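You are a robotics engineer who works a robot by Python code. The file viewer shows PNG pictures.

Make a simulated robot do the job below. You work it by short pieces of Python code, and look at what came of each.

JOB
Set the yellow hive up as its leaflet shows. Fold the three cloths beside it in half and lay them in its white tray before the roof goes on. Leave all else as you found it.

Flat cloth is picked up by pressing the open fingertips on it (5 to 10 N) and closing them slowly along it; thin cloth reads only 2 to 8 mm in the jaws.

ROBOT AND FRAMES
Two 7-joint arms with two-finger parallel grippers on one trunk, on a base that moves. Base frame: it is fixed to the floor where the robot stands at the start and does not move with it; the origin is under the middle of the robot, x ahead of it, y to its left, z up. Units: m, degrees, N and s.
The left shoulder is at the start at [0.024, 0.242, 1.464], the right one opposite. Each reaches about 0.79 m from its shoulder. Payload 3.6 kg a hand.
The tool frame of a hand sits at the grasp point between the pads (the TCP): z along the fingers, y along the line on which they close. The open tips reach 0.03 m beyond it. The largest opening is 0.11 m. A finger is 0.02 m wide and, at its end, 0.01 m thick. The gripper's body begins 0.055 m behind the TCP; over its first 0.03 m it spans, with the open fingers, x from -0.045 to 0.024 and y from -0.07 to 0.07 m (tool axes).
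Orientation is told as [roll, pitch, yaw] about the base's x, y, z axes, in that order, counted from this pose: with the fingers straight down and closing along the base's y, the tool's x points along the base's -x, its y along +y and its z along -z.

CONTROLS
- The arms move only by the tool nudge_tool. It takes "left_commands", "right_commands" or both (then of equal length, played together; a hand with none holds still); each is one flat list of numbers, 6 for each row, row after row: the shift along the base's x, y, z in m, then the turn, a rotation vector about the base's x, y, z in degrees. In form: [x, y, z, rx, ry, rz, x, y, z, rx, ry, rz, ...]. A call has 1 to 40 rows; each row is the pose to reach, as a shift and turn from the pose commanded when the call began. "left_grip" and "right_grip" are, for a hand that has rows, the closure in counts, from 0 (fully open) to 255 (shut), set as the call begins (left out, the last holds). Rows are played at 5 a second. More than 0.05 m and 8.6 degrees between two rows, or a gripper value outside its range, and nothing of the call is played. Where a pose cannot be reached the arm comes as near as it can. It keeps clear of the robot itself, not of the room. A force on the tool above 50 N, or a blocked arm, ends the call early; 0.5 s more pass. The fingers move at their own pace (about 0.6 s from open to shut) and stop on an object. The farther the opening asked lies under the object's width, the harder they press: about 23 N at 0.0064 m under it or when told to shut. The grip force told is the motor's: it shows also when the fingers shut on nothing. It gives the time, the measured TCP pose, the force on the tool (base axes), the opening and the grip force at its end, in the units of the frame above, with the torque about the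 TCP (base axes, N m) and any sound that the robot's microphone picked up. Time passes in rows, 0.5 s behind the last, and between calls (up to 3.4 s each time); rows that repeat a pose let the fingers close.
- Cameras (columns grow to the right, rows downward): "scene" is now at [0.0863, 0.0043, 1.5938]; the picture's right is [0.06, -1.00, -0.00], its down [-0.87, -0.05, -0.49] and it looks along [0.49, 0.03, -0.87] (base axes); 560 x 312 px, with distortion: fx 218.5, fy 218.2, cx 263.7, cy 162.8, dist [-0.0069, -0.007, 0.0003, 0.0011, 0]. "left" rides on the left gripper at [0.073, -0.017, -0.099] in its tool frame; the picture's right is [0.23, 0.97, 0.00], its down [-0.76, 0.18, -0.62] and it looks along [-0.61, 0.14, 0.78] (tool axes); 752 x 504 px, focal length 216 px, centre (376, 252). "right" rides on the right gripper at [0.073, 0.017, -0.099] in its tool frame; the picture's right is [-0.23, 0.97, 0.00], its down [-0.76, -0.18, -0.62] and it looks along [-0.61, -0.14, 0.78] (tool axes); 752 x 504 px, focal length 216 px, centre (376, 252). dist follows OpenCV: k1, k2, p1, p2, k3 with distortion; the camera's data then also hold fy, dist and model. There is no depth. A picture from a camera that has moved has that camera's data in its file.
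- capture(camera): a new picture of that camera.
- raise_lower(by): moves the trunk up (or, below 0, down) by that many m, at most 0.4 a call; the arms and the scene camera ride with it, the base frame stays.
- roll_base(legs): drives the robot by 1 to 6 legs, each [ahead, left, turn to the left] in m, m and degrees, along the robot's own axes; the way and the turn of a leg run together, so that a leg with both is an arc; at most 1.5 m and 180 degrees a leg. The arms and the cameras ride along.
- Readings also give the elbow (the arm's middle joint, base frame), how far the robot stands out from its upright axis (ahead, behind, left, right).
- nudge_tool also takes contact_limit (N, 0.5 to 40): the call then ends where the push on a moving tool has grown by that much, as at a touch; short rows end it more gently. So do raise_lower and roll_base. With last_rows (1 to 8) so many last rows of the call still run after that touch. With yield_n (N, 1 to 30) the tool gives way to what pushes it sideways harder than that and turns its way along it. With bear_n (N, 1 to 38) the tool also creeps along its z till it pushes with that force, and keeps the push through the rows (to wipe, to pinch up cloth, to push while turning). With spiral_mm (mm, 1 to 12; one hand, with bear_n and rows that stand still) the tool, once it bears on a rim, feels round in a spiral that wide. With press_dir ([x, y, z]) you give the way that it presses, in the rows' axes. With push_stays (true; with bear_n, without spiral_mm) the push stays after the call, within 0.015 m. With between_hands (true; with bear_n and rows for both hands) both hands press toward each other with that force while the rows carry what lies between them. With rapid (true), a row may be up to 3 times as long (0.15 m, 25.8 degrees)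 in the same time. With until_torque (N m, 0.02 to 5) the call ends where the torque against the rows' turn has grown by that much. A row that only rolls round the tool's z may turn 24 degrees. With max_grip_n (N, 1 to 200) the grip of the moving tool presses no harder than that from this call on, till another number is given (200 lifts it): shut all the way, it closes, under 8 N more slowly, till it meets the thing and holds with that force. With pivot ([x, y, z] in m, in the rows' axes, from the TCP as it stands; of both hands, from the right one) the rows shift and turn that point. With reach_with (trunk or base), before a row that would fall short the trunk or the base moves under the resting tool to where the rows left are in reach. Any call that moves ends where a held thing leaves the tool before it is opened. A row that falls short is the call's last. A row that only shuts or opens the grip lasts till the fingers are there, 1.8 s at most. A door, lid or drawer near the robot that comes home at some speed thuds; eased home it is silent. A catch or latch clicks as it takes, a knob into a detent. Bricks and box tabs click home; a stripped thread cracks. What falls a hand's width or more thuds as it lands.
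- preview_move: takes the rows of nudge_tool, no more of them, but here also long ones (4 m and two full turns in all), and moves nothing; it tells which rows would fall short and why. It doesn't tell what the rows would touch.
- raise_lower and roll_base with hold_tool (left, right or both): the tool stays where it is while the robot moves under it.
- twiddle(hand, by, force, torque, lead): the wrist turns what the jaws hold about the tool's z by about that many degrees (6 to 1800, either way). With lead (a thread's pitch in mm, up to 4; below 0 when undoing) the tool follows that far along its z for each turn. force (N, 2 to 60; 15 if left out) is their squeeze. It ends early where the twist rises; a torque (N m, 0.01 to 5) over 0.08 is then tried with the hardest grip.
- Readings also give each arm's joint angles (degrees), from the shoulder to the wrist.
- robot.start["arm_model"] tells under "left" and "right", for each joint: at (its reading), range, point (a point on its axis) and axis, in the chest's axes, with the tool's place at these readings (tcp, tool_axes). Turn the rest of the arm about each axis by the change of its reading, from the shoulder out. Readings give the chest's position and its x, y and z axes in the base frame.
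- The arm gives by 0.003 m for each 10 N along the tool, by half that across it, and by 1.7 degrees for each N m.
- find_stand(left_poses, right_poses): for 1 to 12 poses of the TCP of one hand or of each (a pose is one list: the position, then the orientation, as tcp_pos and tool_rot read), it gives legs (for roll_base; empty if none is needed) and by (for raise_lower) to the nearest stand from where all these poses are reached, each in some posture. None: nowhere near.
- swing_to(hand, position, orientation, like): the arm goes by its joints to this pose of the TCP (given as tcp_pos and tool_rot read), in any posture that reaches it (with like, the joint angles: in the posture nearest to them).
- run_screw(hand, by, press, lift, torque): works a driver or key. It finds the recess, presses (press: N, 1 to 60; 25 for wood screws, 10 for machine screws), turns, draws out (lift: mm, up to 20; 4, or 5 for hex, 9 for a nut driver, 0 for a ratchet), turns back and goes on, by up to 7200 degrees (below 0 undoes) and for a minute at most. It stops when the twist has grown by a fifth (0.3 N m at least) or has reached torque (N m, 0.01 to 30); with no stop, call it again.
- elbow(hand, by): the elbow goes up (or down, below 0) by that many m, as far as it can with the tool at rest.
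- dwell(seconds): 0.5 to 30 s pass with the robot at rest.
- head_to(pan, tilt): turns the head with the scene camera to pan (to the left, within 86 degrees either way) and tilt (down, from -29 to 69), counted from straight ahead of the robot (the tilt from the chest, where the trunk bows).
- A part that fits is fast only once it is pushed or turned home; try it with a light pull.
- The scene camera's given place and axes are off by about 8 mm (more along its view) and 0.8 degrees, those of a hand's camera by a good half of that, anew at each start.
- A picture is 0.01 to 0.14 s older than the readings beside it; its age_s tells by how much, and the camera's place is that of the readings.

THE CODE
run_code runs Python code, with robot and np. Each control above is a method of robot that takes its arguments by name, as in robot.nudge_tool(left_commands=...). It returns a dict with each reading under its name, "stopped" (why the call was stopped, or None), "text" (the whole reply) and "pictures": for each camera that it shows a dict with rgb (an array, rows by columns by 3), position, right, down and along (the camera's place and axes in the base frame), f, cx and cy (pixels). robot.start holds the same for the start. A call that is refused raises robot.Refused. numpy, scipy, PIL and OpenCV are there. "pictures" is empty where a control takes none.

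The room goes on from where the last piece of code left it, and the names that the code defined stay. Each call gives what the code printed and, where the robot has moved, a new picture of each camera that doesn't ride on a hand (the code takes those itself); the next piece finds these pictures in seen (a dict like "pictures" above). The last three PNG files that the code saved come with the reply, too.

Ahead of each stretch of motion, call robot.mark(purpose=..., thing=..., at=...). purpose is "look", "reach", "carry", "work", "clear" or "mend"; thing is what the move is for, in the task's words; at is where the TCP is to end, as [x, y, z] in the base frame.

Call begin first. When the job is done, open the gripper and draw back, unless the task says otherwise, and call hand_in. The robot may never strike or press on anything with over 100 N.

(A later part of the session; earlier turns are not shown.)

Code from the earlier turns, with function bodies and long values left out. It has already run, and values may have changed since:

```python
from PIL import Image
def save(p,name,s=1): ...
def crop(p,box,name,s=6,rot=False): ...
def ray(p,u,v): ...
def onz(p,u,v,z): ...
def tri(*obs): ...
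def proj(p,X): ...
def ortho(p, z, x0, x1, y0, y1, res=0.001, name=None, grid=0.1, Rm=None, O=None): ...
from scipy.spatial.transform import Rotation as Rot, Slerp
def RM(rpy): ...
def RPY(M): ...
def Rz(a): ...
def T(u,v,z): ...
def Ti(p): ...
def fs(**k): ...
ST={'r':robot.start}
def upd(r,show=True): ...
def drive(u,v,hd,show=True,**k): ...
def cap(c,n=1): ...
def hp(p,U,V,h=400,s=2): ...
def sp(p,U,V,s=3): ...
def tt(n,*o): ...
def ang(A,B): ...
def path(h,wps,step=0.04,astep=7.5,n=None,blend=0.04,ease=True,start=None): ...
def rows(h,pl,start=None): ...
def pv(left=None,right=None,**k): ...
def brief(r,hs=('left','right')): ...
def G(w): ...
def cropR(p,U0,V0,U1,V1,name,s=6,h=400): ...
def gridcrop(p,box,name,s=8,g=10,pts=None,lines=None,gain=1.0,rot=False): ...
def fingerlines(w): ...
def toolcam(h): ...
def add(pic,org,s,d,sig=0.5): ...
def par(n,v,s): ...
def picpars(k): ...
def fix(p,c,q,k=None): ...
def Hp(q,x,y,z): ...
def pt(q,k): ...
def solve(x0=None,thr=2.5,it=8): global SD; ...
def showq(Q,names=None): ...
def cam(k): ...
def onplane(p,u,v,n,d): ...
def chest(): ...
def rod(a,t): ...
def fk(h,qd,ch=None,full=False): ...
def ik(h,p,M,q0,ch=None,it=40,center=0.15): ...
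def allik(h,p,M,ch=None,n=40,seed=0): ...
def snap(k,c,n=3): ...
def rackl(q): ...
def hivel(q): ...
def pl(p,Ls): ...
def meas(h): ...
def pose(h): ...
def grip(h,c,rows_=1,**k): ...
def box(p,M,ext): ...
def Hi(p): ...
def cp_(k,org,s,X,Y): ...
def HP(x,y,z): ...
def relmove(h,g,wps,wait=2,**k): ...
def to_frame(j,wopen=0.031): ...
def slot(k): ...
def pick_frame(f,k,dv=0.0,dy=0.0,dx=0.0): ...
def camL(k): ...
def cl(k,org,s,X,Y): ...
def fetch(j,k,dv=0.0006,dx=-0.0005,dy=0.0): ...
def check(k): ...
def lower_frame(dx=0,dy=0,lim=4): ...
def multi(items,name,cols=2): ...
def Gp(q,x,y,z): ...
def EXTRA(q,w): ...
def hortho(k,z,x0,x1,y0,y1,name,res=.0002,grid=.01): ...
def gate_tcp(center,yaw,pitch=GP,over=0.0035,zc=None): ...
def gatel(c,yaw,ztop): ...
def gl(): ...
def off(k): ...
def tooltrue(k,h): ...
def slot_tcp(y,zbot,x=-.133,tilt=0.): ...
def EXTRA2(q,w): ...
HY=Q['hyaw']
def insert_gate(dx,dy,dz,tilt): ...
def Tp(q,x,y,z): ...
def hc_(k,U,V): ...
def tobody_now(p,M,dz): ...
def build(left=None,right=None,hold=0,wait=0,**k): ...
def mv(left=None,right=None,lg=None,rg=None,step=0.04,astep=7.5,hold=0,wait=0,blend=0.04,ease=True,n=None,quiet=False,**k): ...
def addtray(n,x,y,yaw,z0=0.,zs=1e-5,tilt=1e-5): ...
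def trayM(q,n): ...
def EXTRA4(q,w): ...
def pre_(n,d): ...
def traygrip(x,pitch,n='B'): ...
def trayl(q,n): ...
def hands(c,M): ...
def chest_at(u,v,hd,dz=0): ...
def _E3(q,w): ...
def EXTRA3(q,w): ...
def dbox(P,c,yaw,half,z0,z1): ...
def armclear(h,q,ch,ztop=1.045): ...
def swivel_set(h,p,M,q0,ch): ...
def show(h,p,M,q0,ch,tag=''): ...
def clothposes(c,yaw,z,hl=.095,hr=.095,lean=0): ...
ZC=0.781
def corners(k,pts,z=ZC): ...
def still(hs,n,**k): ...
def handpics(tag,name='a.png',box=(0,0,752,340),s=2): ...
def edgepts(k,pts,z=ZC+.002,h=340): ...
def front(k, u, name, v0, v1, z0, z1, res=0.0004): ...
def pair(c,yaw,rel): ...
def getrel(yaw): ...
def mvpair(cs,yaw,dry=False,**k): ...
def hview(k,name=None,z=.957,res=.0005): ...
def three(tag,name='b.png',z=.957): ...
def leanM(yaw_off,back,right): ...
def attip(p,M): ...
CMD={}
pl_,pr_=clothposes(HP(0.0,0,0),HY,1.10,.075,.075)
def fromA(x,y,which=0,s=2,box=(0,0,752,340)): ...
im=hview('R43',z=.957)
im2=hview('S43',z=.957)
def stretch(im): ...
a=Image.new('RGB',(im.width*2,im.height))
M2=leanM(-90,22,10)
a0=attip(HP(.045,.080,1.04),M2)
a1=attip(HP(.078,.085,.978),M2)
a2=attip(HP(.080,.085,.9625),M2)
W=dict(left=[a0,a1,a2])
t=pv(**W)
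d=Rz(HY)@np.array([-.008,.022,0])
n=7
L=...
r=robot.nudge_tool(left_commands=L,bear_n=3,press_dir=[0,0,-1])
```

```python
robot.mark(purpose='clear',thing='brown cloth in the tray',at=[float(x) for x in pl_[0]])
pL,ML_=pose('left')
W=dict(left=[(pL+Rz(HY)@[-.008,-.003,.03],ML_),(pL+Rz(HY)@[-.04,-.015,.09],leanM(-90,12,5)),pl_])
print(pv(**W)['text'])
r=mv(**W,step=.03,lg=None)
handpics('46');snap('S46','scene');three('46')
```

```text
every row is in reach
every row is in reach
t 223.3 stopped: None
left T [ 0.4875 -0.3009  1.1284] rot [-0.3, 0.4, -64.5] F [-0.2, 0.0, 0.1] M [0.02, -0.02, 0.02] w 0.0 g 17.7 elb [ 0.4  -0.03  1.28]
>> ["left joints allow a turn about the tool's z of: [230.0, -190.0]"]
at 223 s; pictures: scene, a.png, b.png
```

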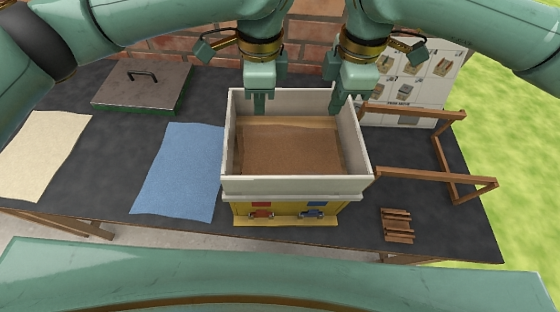

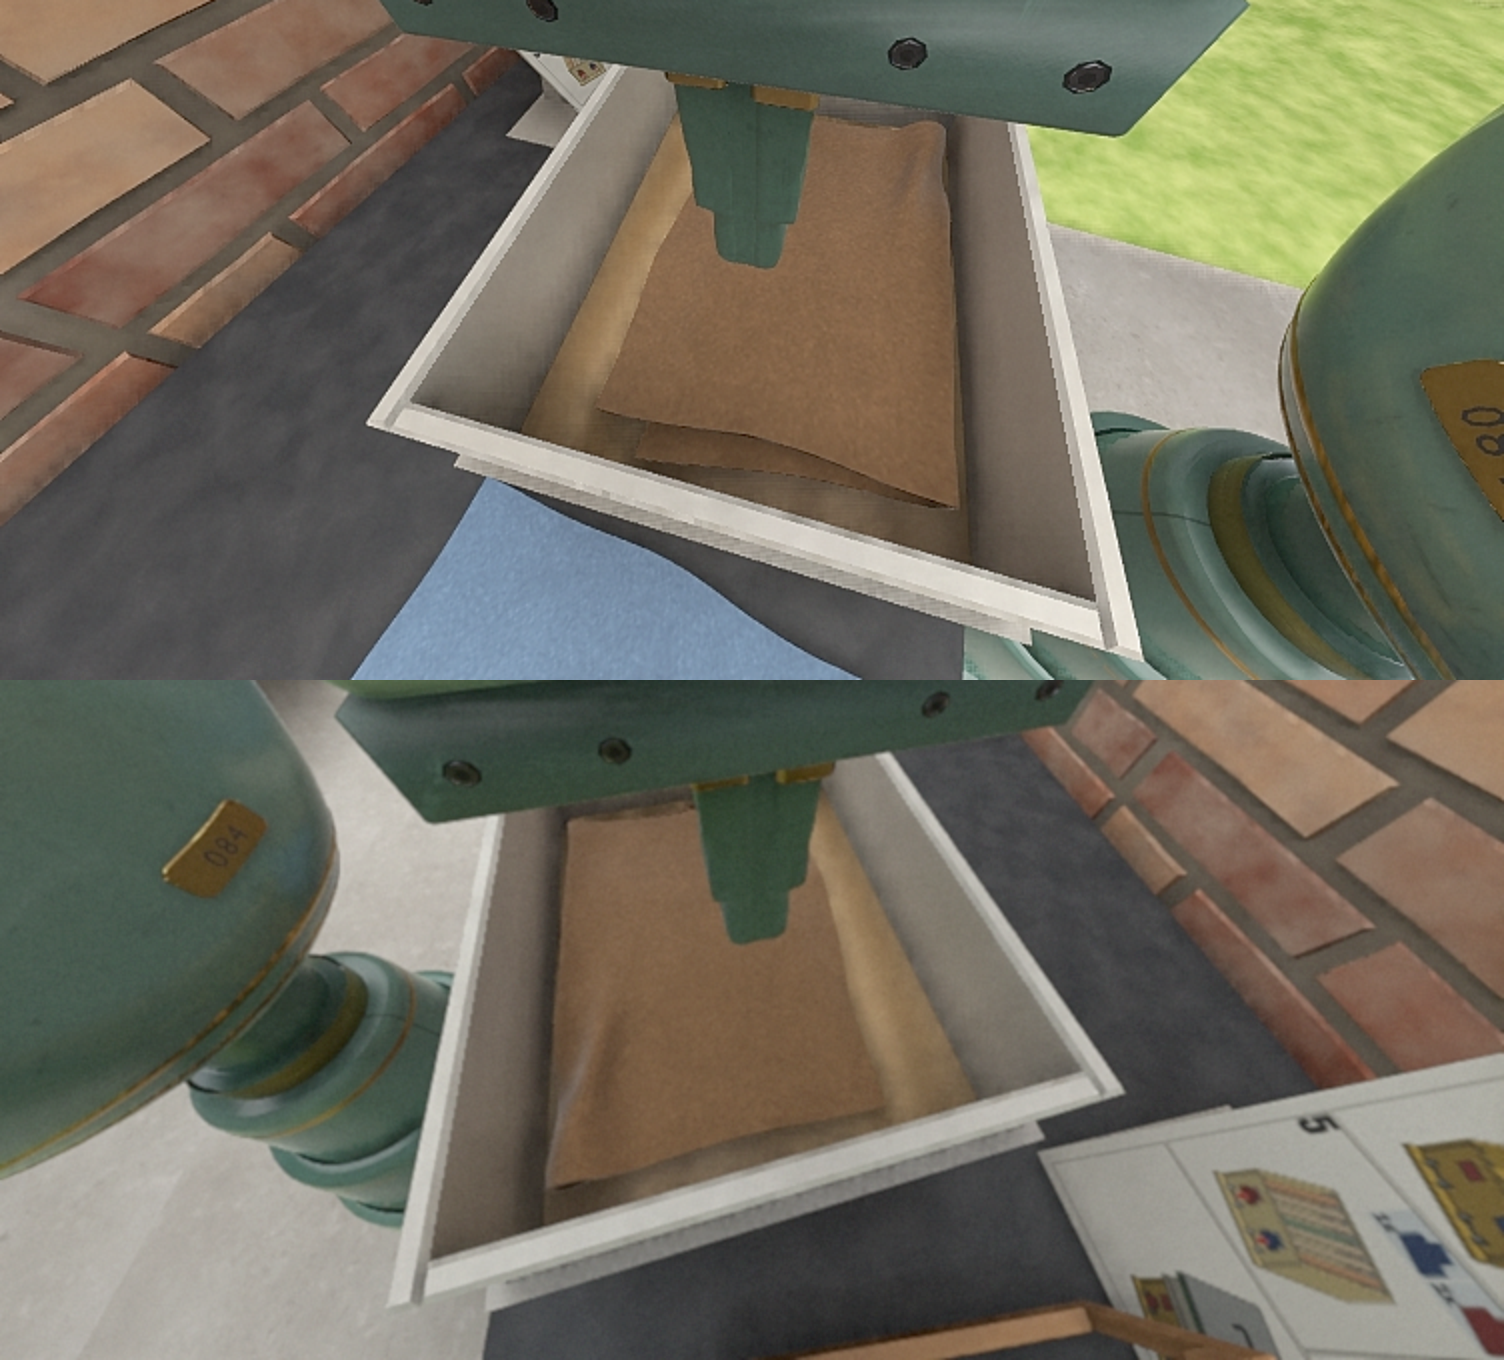

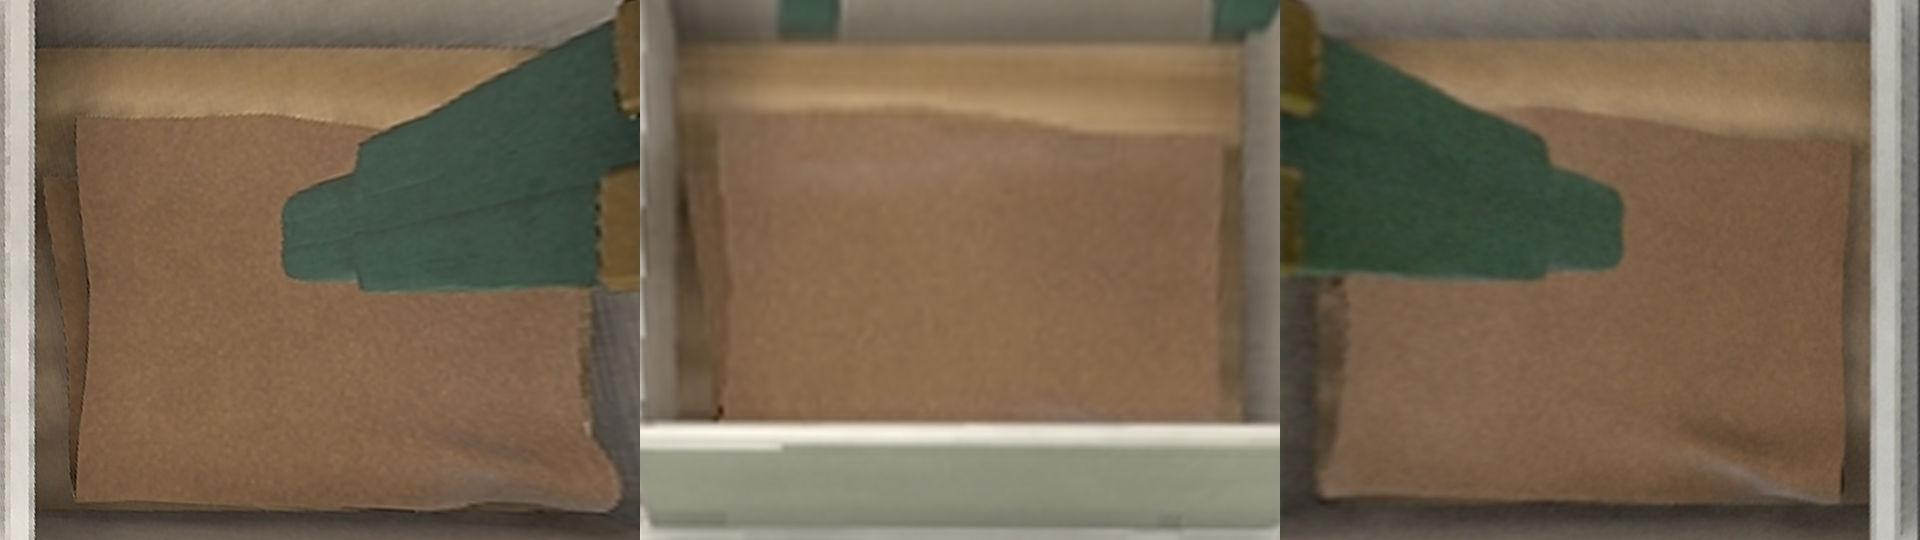

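```python
# lean sign
for ln in (12,-12):
    l_,r_=clothposes(T(.52,-.045,0),17.6,.781,.09,.09,ln)
    print(ln,'wrist',Ti(r_[0]-r_[1]@[0,0,.19]),'cam',Ti(r_[0]+r_[1]@[.073,.017,-.099]),Hi(r_[0]+r_[1]@[.073,.017,-.099]))
qL=ST['r']['left_joint angles'];qR=ST['r']['right_joint angles']
l_,r_=clothposes(T(.52,-.045,0),17.6,.781,.09,.09,12)
for (u,v,hd) in [(.07,-.05,19),(.07,.05,15),(.07,.1,10),(.07,.15,5),(.07,.15,15),(.07,.2,0)]:
  for dz in (0,.05):
    ch=chest_at(u,v,hd,dz);print(u,v,hd,dz)
    show('left',*l_,qL,ch);show('right',*r_,qR,ch)
```

```text
12 wrist [ 0.5189 -0.0892  0.9962] cam [ 0.4997 -0.1791  0.9224] [0.025  0.1963 0.9224]
-12 wrist [ 0.5167 -0.1807  0.9962] cam [ 0.4984 -0.2328  0.892 ] [0.0177 0.1432 0.892 ]
0.07 -0.05 19 0
    left 12 q3 -86 q2 13 q4 61 q6 -79 q7 -15 ez 1.13 c 0.208 | q3 -58 q2 9 q4 61 q6 -94 q7 -20 ez 1.08 c 0.208 | q3 -29 q2 -2 q4 61 q6 -103 q7 -32 ez 1.05 c 0.208
    right 12 q3 -97 q2 5 q4 54 q6 -87 q7 -2 ez 1.14 c -0.012 | q3 -76 q2 4 q4 54 q6 -97 q7 -5 ez 1.11 c -0.026 | q3 -48 q2 -1 q4 54 q6 -106 q7 -14 ez 1.07 c -0.034
0.07 -0.05 19 0.05
    left 12 q3 -86 q2 6 q4 45 q6 -70 q7 -25 ez 1.16 c 0.208 | q3 -59 q2 3 q4 45 q6 -80 q7 -30 ez 1.13 c 0.208 | q3 -29 q2 -4 q4 45 q6 -86 q7 -40 ez 1.11 c 0.208
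    right 12 q3 -96 q2 -3 q4 33 q6 -76 q7 -15 ez 1.17 c 0.019 | q3 -75 q2 -3 q4 33 q6 -82 q7 -17 ez 1.15 c 0.015 | q3 -47 q2 -7 q4 33 q6 -88 q7 -24 ez 1.14 c 0.017
0.07 0.05 15 0
    left 12 q3 -86 q2 1 q4 50 q6 -80 q7 -10 ez 1.12 c 0.208 | q3 -63 q2 -1 q4 50 q6 -90 q7 -14 ez 1.09 c 0.208 | q3 -37 q2 -8 q4 50 q6 -97 q7 -23 ez 1.07 c 0.208
    right 12 q3 -95 q2 15 q4 61 q6 -85 q7 -11 ez 1.14 c 0.000 | q3 -70 q2 13 q4 61 q6 -97 q7 -14 ez 1.10 c -0.015 | q3 -38 q2 4 q4 61 q6 -107 q7 -26 ez 1.06 c 0.009
0.07 0.05 15 0.05
    left 12 q3 -86 q2 -8 q4 26 q6 -68 q7 -25 ez 1.17 c 0.208 | q3 -64 q2 -10 q4 26 q6 -73 q7 -28 ez 1.16 c 0.208 | q3 -37 q2 -13 q4 26 q6 -76 q7 -33 ez 1.15 c 0.208
    right 12 q3 -94 q2 8 q4 44 q6 -75 q7 -20 ez 1.17 c 0.028 | q3 -71 q2 7 q4 44 q6 -84 q7 -24 ez 1.14 c 0.023 | q3 -37 q2 0 q4 44 q6 -91 q7 -35 ez 1.12 c 0.035
0.07 0.1 10 0
    left 12 q3 -86 q2 -1 q4 46 q6 -79 q7 -6 ez 1.13 c 0.208 | q3 -64 q2 -3 q4 46 q6 -88 q7 -10 ez 1.10 c 0.208 | q3 -38 q2 -10 q4 46 q6 -95 q7 -18 ez 1.08 c 0.208
    right 12 q3 -93 q2 14 q4 56 q6 -83 q7 -20 ez 1.14 c 0.016 | q3 -68 q2 12 q4 56 q6 -94 q7 -24 ez 1.10 c 0.008 | q3 -36 q2 3 q4 56 q6 -103 q7 -35 ez 1.07 c 0.038
0.07 0.1 10 0.05
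    left 12 q3 -84 q2 -16 q4 11 q6 -64 q7 -30 ez 1.18 c 0.208 | q3 -64 q2 -17 q4 11 q6 -66 q7 -30 ez 1.18 c 0.208 | q3 -38 q2 -19 q4 11 q6 -67 q7 -33 ez 1.18 c 0.208
    right 12 q3 -93 q2 6 q4 37 q6 -73 q7 -31 ez 1.17 c 0.047 | q3 -69 q2 4 q4 37 q6 -80 q7 -35 ez 1.15 c 0.048 | q3 -36 q2 -1 q4 37 q6 -85 q7 -44 ez 1.13 c 0.060
0.07 0.15 5 0
    left 12 q3 -86 q2 -5 q4 39 q6 -77 q7 -5 ez 1.13 c 0.208 | q3 -65 q2 -6 q4 39 q6 -85 q7 -8 ez 1.11 c 0.208 | q3 -39 q2 -12 q4 39 q6 -91 q7 -15 ez 1.10 c 0.208
    right 12 q3 -91 q2 11 q4 48 q6 -80 q7 -31 ez 1.14 c 0.041 | q3 -66 q2 9 q4 48 q6 -90 q7 -35 ez 1.11 c 0.041 | q3 -35 q2 1 q4 48 q6 -97 q7 -45 ez 1.08 c 0.067
0.07 0.15 5 0.05
    left 0 
    right 12 q3 -90 q2 -1 q4 19 q6 -67 q7 -49 ez 1.17 c 0.074 | q3 -67 q2 -2 q4 19 q6 -71 q7 -51 ez 1.17 c 0.074 | q3 -36 q2 -5 q4 19 q6 -74 q7 -56 ez 1.16 c 0.074
0.07 0.15 15 0
    left 0 
    right 12 q3 -93 q2 27 q4 65 q6 -80 q7 -20 ez 1.15 c 0.021 | q3 -63 q2 25 q4 65 q6 -94 q7 -25 ez 1.10 c 0.011 | q3 -25 q2 10 q4 65 q6 -106 q7 -40 ez 1.05 c 0.056
0.07 0.15 15 0.05
    left 0 
    right 12 q3 -93 q2 20 q4 49 q6 -71 q7 -29 ez 1.18 c 0.045 | q3 -63 q2 18 q4 49 q6 -82 q7 -34 ez 1.14 c 0.045 | q3 -25 q2 7 q4 49 q6 -90 q7 -47 ez 1.11 c 0.069
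0.07 0.2 0 0
    left 12 q3 -85 q2 -11 q4 26 q6 -74 q7 -8 ez 1.14 c 0.208 | q3 -65 q2 -12 q4 26 q6 -79 q7 -9 ez 1.13 c 0.208 | q3 -40 q2 -16 q4 26 q6 -83 q7 -14 ez 1.12 c 0.208
    right 12 q3 -89 q2 5 q4 34 q6 -76 q7 -46 ez 1.15 c 0.072 | q3 -65 q2 4 q4 34 q6 -83 q7 -49 ez 1.13 c 0.074 | q3 -35 q2 -1 q4 34 q6 -87 q7 -56 ez 1.11 c 0.074
0.07 0.2 0 0.05
    left 0 
    right 0
at 223 s; pictures: none, as the robot has not moved
```

```python
l_,r_=clothposes(T(.52,-.045,0),17.6,.781,.09,.09,12)
robot.mark(purpose='reach',thing='blue cloth',at=[float(x) for x in l_[0]])
r=drive(.07,.16,4,show=False);CMD={};brief(r);print(r['robot x, y, heading'],Ti([*r['robot x, y, heading'][:2],0]))
handpics('47',box=(0,0,752,400));snap('S47','scene')
```

```text
t 226.7 stopped: None
left T [0.4776 0.0804 1.128 ] rot [-0.3, 0.3, -81.6] F [-0.4, 0.2, 0.1] M [-0.03, -0.05, 0.01] w 0.0 g 17.7 elb [0.48 0.36 1.28]
right T [ 0.4498 -0.0684  1.1283] rot [0.0, 0.1, 98.3] F [0.4, 0.2, -0.1] M [-0.03, 0.07, -0.02] w 0.0 g 17.9 elb [ 0.27 -0.3   1.29]
[0.0113, 0.1734, 4.0] [0.0671 0.1603 0.    ]
at 227 s; pictures: scene, a.png
```

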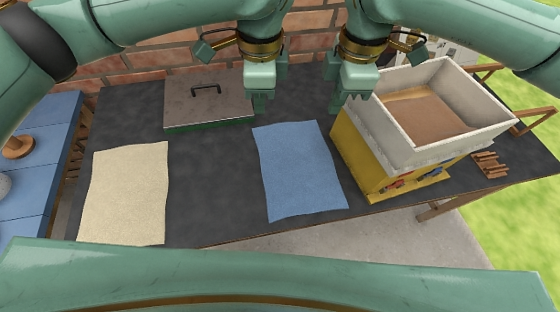

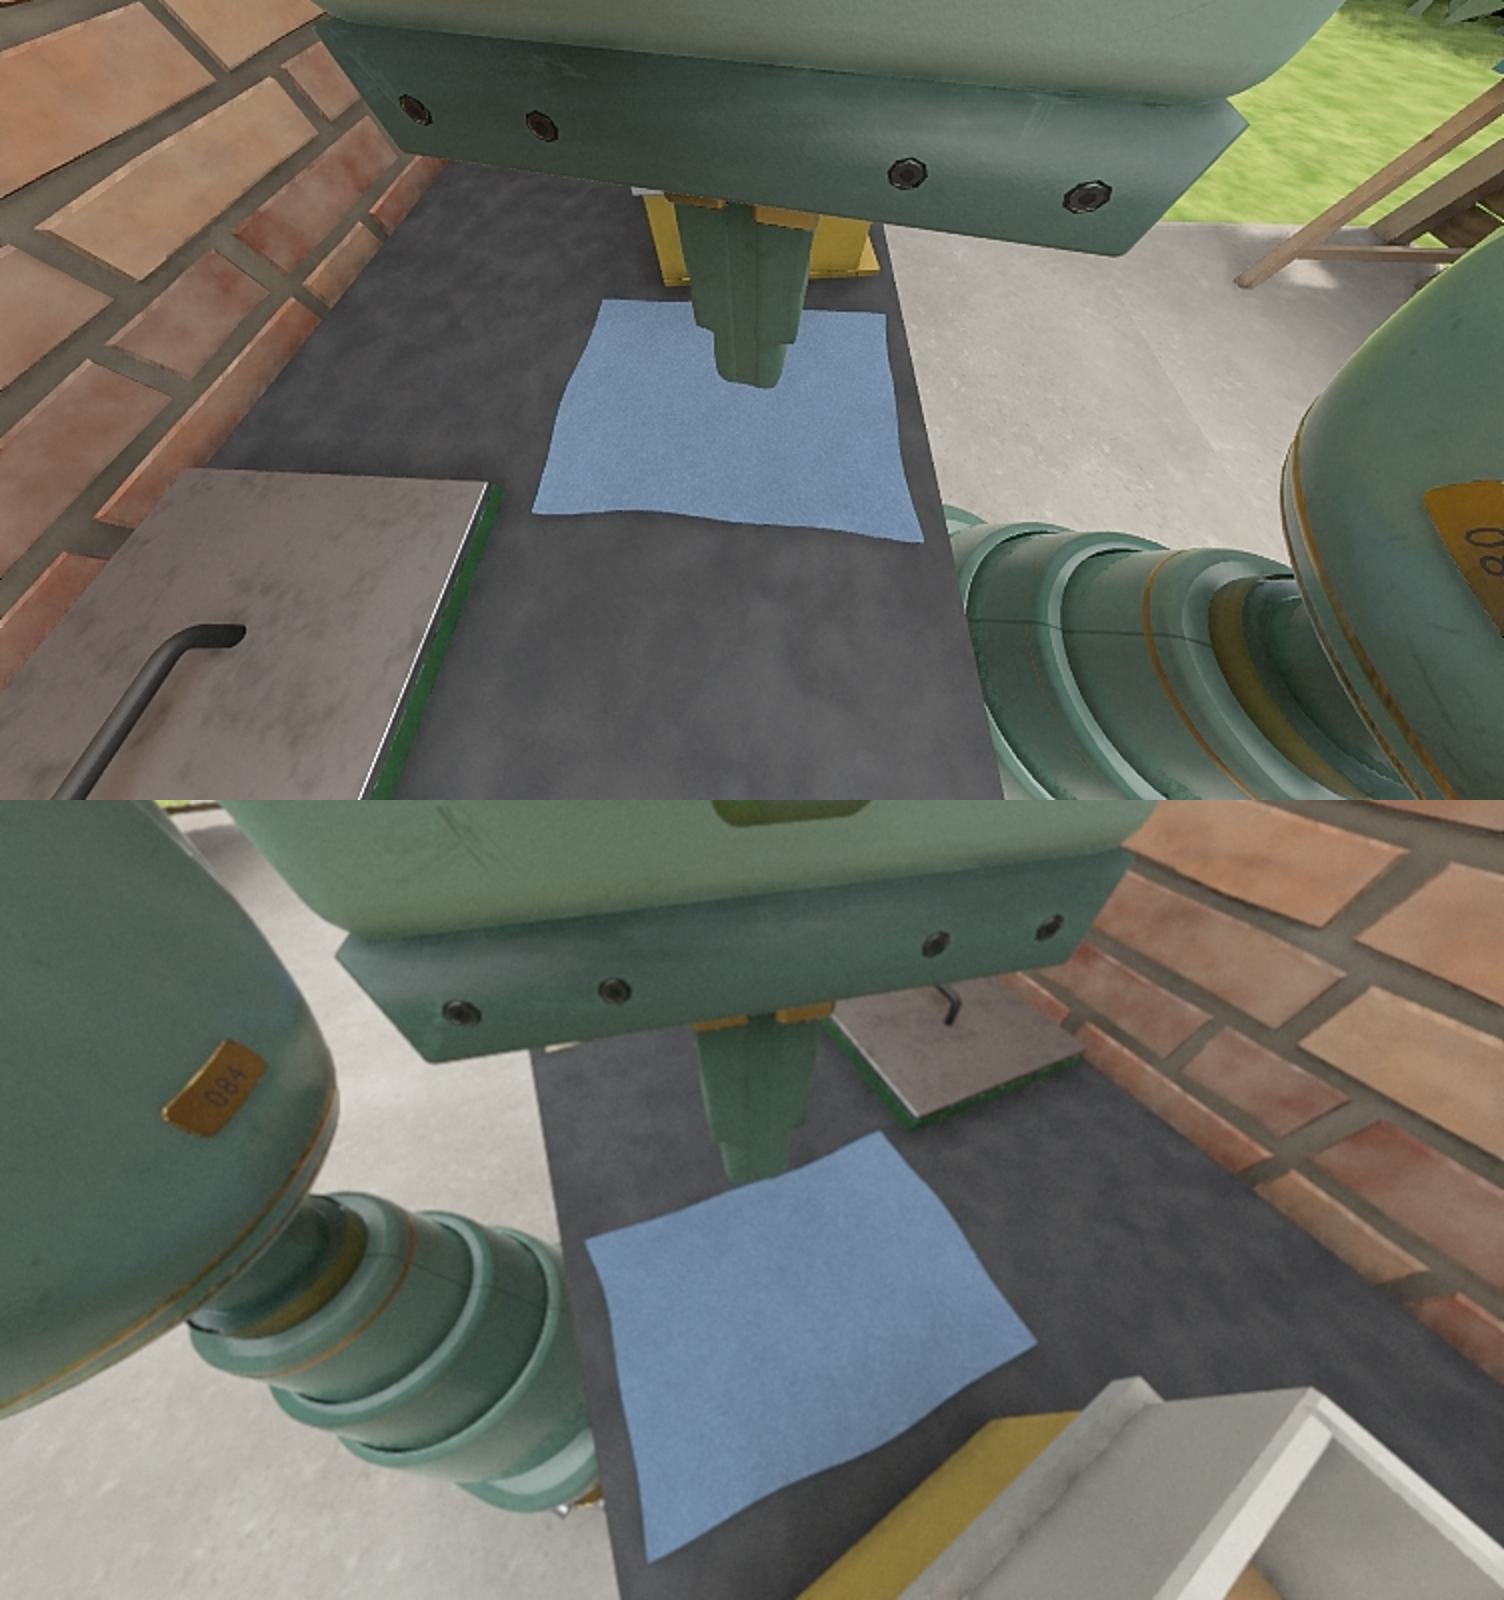

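```python
def fA(x,y,which=0,h=400,s=2):
    y=y-h*s*which
    return 752-x/s-0.5, h-y/s-0.5
cl=corners('L47',[fA(533,514),fA(603,299),fA(885,314),fA(923,542)])
cr=corners('R47',[fA(879,1131,1),fA(1036,1343,1),fA(648,1562,1),fA(586,1240,1)])
cs=corners('S47',[(251.5,127.5),(316,119.5),(348.5,208),(269.5,222)])
for a,b,c in zip(cl,cr,cs): print(a,b,c)
print(np.mean(cl,0),np.mean(cr,0),np.mean(cs,0))
print('edge mid',corners('R47',[fA(860,1452,1),fA(900,1432,1),fA(820,1467,1),fA(745,1183,1),fA(775,1176,1)]),corners('L47',[fA(730,520),fA(700,515)]))
print('tray corner',Hi(onz(cam('R47'),*fA(1313,1387,1),1.045)),Ti(onz(cam('R47'),*fA(1313,1387,1),1.045)))
print('skirt',Hi(onz(cam('R47'),*fA(1117,1381,1),.938)))
ims=[ortho(cam(k),ZC,.28,.74,-.26,.12,.0007,None,None,Rz(19),np.zeros(3)) for k in('L47','S47','R47')]
a=Image.new('RGB',(sum(i.width for i in ims),ims[0].height))
for n,i in enumerate(ims): a.paste(i,(n*ims[0].width,0))
a.save('a.png')
```

```text
[0.6814 0.0731 0.781 ] [0.6874 0.0753 0.781 ] [0.6899 0.0687 0.781 ]
[ 0.6807 -0.1808  0.781 ] [ 0.683  -0.1779  0.781 ] [ 0.6823 -0.1848  0.781 ]
[ 0.3192 -0.1718  0.781 ] [ 0.3234 -0.1674  0.781 ] [ 0.3226 -0.1725  0.781 ]
[0.3229 0.081  0.781 ] [0.3266 0.0859 0.781 ] [0.3277 0.0768 0.781 ]
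[ 0.501  -0.0496  0.781 ] [ 0.5051 -0.046   0.781 ] [ 0.5056 -0.053   0.781 ]
edge mid [array([ 0.4947, -0.1776,  0.781 ]), array([ 0.5315, -0.1802,  0.781 ]), array([ 0.461 , -0.1725,  0.781 ]), array([0.5058, 0.0781, 0.781 ]), array([0.5412, 0.072 , 0.781 ])] [array([0.4975, 0.0704, 0.781 ]), array([0.5257, 0.0674, 0.781 ])]
tray corner [0.1275 0.1585 1.045 ] [ 0.6058 -0.2053  1.045 ]
skirt [0.1398 0.1654 0.938 ]
at 227 s; pictures: a.png
```

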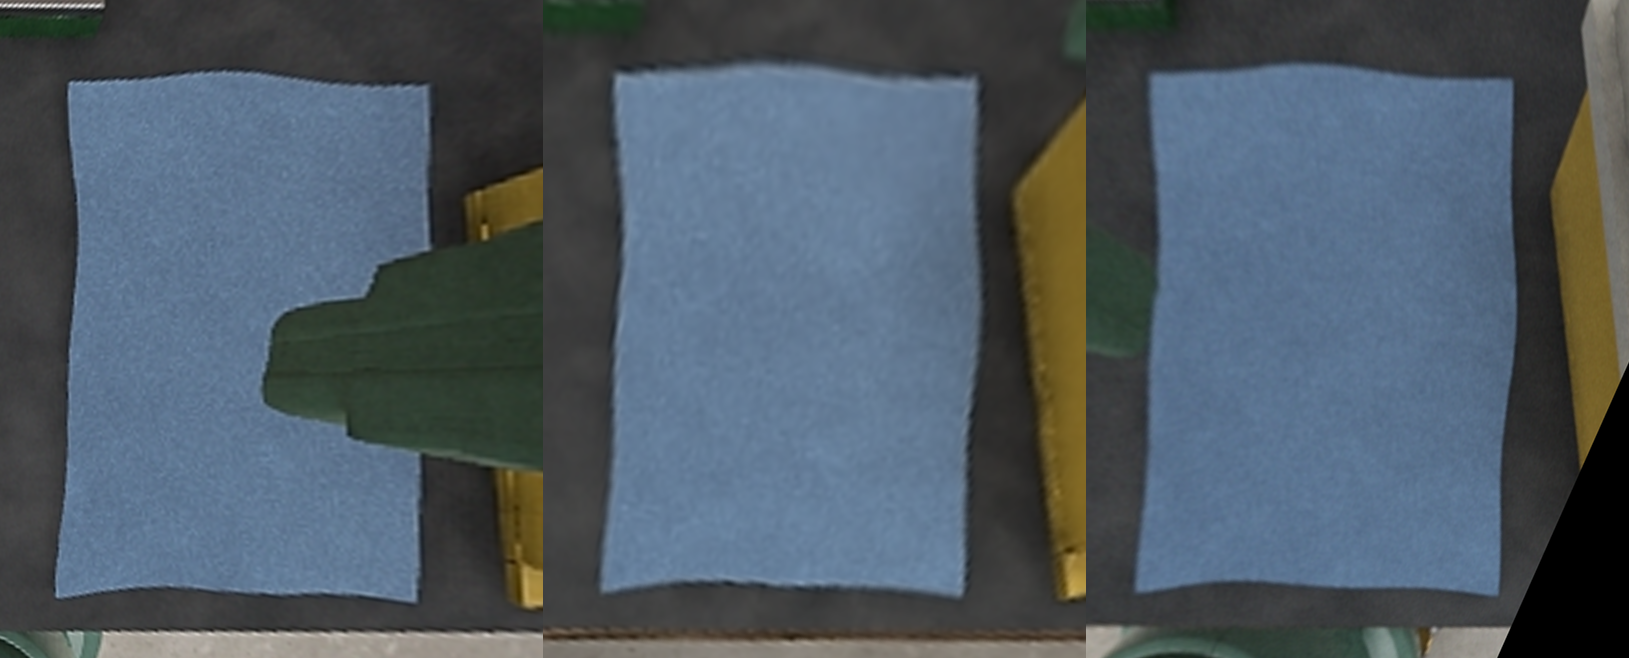

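```python
p=cam('S47');P,M=meas('right')
for pt in ([.073,.017,-.099],[0,0,0],[0,0,-.19]): print(pt,proj(p,np.array([P+M@pt])))
gridcrop(p,(330,0,450,110),'a.png',9,10)
```

```text
[0.073, 0.017, -0.099] [[404.8029  59.9548]]
[0, 0, 0] [[336.0283  99.7476]]
[0, 0, -0.19] [[382.8625 -17.0092]]
at 227 s; pictures: a.png
```

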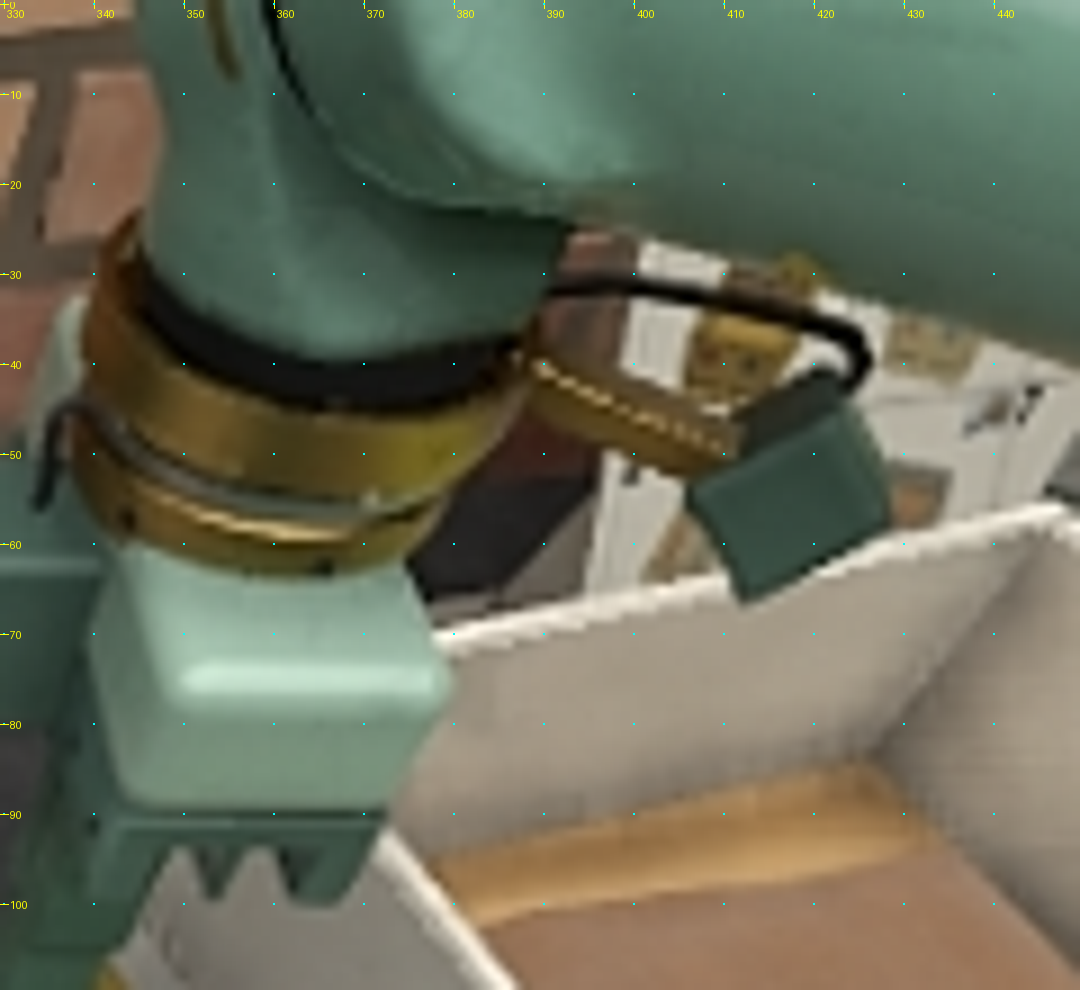

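```python
P,M=meas('right');n=M[:,1]
HS=[]
for yy in (.017,.03,.04):
    out=[M.T@(onplane(p,u,v,n,n@P+yy)-P) for u,v in[(429,57),(413,67),(423,44),(426,39)]]
    print(yy,np.round(out,3).tolist())
    if yy==.03: HS=np.array(out)
for ln in (12,16,20):
  for vv in(-.135,-.125,-.115):
    l_,r_=clothposes(T(.517,vv+.09,0),17.6,.781,.09,.09,ln)
    print(ln,vv,[Hi(r_[0]+r_[1]@x).round(3).tolist()[1:] for x in HS])
```

```text
0.017 [[0.107, 0.017, -0.105], [0.093, 0.017, -0.087], [0.085, 0.017, -0.125], [0.084, 0.017, -0.132]]
0.03 [[0.096, 0.03, -0.113], [0.083, 0.03, -0.096], [0.075, 0.03, -0.133], [0.074, 0.03, -0.14]]
0.04 [[0.088, 0.04, -0.12], [0.075, 0.04, -0.104], [0.067, 0.04, -0.139], [0.066, 0.04, -0.146]]
12 -0.135 [[0.179, 0.941], [0.189, 0.922], [0.204, 0.956], [0.206, 0.962]]
12 -0.125 [[0.189, 0.941], [0.198, 0.922], [0.214, 0.956], [0.216, 0.962]]
12 -0.115 [[0.199, 0.941], [0.208, 0.922], [0.224, 0.956], [0.225, 0.962]]
16 -0.135 [[0.19, 0.945], [0.198, 0.925], [0.216, 0.958], [0.218, 0.965]]
16 -0.125 [[0.2, 0.945], [0.208, 0.925], [0.226, 0.958], [0.228, 0.965]]
16 -0.115 [[0.21, 0.945], [0.218, 0.925], [0.236, 0.958], [0.238, 0.965]]
20 -0.135 [[0.202, 0.949], [0.208, 0.928], [0.228, 0.959], [0.231, 0.966]]
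20 -0.125 [[0.212, 0.949], [0.218, 0.928], [0.238, 0.959], [0.241, 0.966]]
20 -0.115 [[0.222, 0.949], [0.228, 0.928], [0.248, 0.959], [0.251, 0.966]]
at 227 s; pictures: none, as the robot has not moved
```

```python
def cpose(h,u,v,z,yaw,lean):
    M=Rot.from_rotvec(Rz(yaw)@[-lean,0,0],degrees=True).as_matrix()@RM([0,0,yaw+(90 if h=='right' else -90)])
    return attip(T(u,v,z),M)
YB=18.3
hl=cpose('left',.516,.033,.825,YB,8);hr=cpose('right',.517,-.135,.825,YB,16)
ml=cpose('left',.505,.06,1.0,YB-3,6);mr=cpose('right',.50,-.108,1.0,YB-3,13)
W=dict(left=[ml,hl],right=[mr,hr])
t=pv(**W)
qL=ST['r']['left_joint angles'];qR=ST['r']['right_joint angles']
for ps in (mr,hr,cpose('right',.517,-.135,.781,YB,16)): show('right',*ps,qR,chest())
print(qR)
if 'every row' in t['text']:
    r=mv(**W,lg=G(.06),rg=G(.06),step=.035)
    print(armclear('right',r['right_joint angles'],chest()))
    handpics('48',box=(0,0,752,400))
```

```text
every row is in reach
    right 12 q3 -95 q2 24 q4 87 q6 -110 q7 0 ez 1.27 c 0.157 | q3 -75 q2 23 q4 87 q6 -129 q7 5 ez 1.21 c 0.116 | q3 -56 q2 17 q4 87 q6 -151 q7 12 ez 1.15 c 0.077
    right 12 q3 -92 q2 14 q4 57 q6 -90 q7 -24 ez 1.16 c 0.056 | q3 -68 q2 12 q4 57 q6 -101 q7 -27 ez 1.12 c 0.048 | q3 -40 q2 4 q4 57 q6 -109 q7 -37 ez 1.08 c 0.069
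    right 12 q3 -93 q2 8 q4 44 q6 -81 q7 -32 ez 1.14 c 0.058 | q3 -69 q2 6 q4 44 q6 -90 q7 -35 ez 1.11 c 0.059 | q3 -40 q2 0 q4 44 q6 -95 q7 -44 ez 1.09 c 0.079
[85.6, 33.1, -81.2, 106.3, 125.3, -118.6, 18.4]
t 229.1 stopped: None
left T [0.5158 0.0357 0.8545] rot [0.1, -7.7, -71.6] F [-0.3, 0.2, 0.3] M [-0.02, -0.04, 0.02] w 0.0603 g 0.0 elb [0.4  0.31 1.12]
right T [ 0.5168 -0.1286  0.8532] rot [-0.1, 16.0, 108.3] F [-0.1, -0.3, 0.5] M [0.07, 0.01, -0.01] w 0.0599 g 0.0 elb [ 0.28 -0.2   1.15]
>> ["left joints allow a turn about the tool's z of: [170.0, -180.0]", "right joints allow a turn about the tool's z of: [200.0, -140.0]"]
0.05071890696162625
at 229 s; pictures: scene, a.png
```

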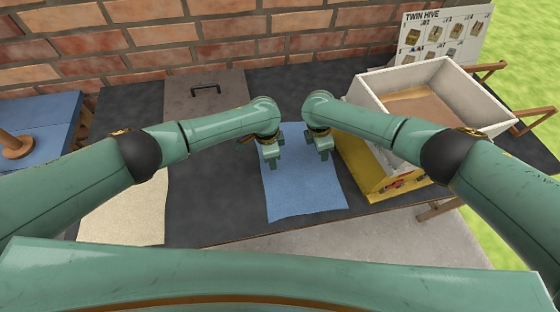

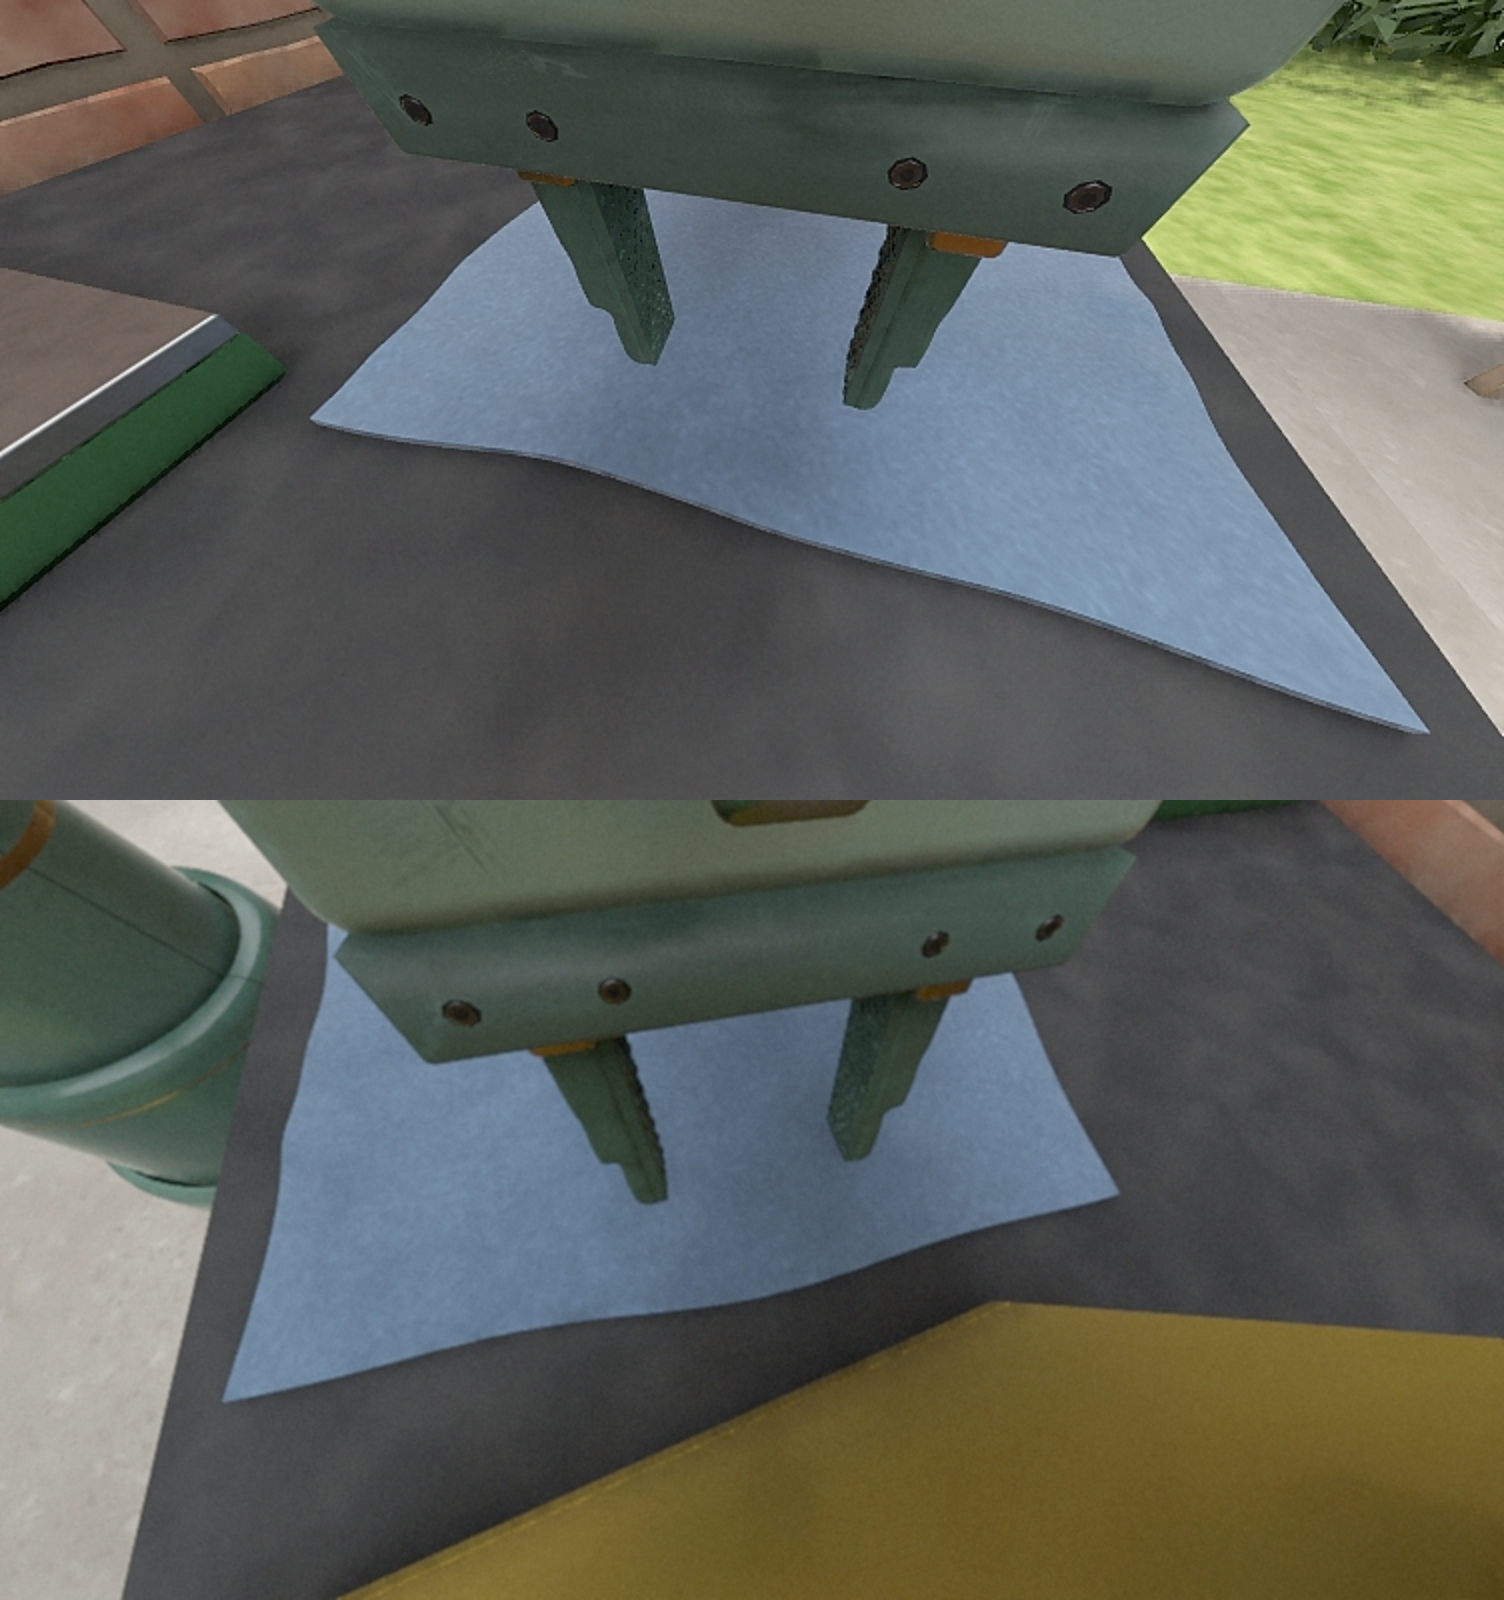

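```python
cl=corners('L48',[fA(311,418),fA(1429,732)]);cr=corners('R48',[fA(1119,1193,1),fA(222,1401,1)])
print(cl,np.mean(cl,0),np.linalg.norm(cl[0]-cl[1]));print(cr,np.mean(cr,0),np.linalg.norm(cr[0]-cr[1]))
print(corners('L48',[fA(790,535)]),corners('R48',[fA(740,1302,1)]))
print('far/near edge L',corners('L48',[fA(385,340),fA(450,275),fA(1330,590),fA(1222,440)]))
print('far/near edge R',corners('R48',[fA(1090,1140,1),fA(1050,1057,1),fA(250,1320,1),fA(275,1215,1)]))
print('hive corner',Hi(onz(cam('R48'),*fA(992,1301,1),.779)))
for h in('left','right'): print(h,Ti(meas(h)[0]+meas(h)[1]@[0,0,.03]))
```

```text
[array([0.6853, 0.069 , 0.781 ]), array([0.3212, 0.0787, 0.781 ])] [0.5032 0.0738 0.781 ] 0.3642240160379384
[array([ 0.6847, -0.1785,  0.781 ]), array([ 0.3224, -0.1691,  0.781 ])] [ 0.5036 -0.1738  0.781 ] 0.3624961682091546
[array([0.4932, 0.0689, 0.781 ])] [array([ 0.5042, -0.1814,  0.781 ])]
far/near edge L [array([0.6895, 0.0286, 0.781 ]), array([ 0.6925, -0.0179,  0.781 ]), array([0.3234, 0.0467, 0.781 ]), array([ 0.3285, -0.0044,  0.781 ])]
far/near edge R [array([ 0.6852, -0.1524,  0.781 ]), array([ 0.689 , -0.1065,  0.781 ]), array([ 0.3265, -0.1444,  0.781 ]), array([ 0.3286, -0.106 ,  0.781 ])]
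hive corner [0.1279 0.1579 0.779 ]
left [0.5158 0.0317 0.8248]
right [ 0.5168 -0.1368  0.8244]
at 229 s; pictures: none, as the robot has not moved
```

```python
hl=cpose('left',.518,.034,.791,YB,8);hr=cpose('right',.519,-.132,.792,YB,16)
r=mv(left=[hl],right=[hr],step=.012,contact_limit=5)
if r['stopped'] is None:
    r=still(('left','right'),7,bear_n=7,press_dir=[0,0,-1])
for h in('left','right'): print(h,Ti(meas(h)[0]+meas(h)[1]@[0,0,.03]))
handpics('49',box=(0,0,752,400))
```

```text
t 231.1 stopped: None
left T [0.5183 0.037  0.8209] rot [0.2, -7.7, -71.6] F [-0.3, 0.2, 0.1] M [-0.03, -0.04, 0.01] w 0.0603 g 0.0 elb [0.39 0.3  1.12]
right T [ 0.5189 -0.1255  0.8207] rot [-0.2, 15.9, 108.3] F [0.1, -0.5, -0.2] M [0.07, -0.01, 0.0] w 0.0599 g 0.0 elb [ 0.28 -0.17  1.14]
>> ["left joints allow a turn about the tool's z of: [170.0, -180.0]", "right joints allow a turn about the tool's z of: [210.0, -140.0]"]
t 232.9 stopped: None
left T [0.5181 0.0366 0.8139] rot [0.1, -7.6, -71.6] F [-1.7, 2.2, 7.6] M [0.05, 0.1, 0.03] w 0.0603 g 0.1 elb [0.38 0.29 1.11]
right T [ 0.519  -0.1251  0.813 ] rot [-0.2, 16.1, 108.3] F [1.3, -1.6, 6.0] M [-0.02, 0.06, -0.01] w 0.0598 g 0.1 elb [ 0.28 -0.16  1.14]
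>> ['left_mean force: [-0.34, 1.19, 4.24]', 'right_mean force: [0.48, -1.36, 3.82]', "left joints allow a turn about the tool's z of: [160.0, -190.0]", "right joints allow a turn about the tool's z of: [210.0, -140.0]"]
left [0.5181 0.0327 0.7842]
right [ 0.519  -0.1334  0.7842]
at 233 s; pictures: scene, a.png
```

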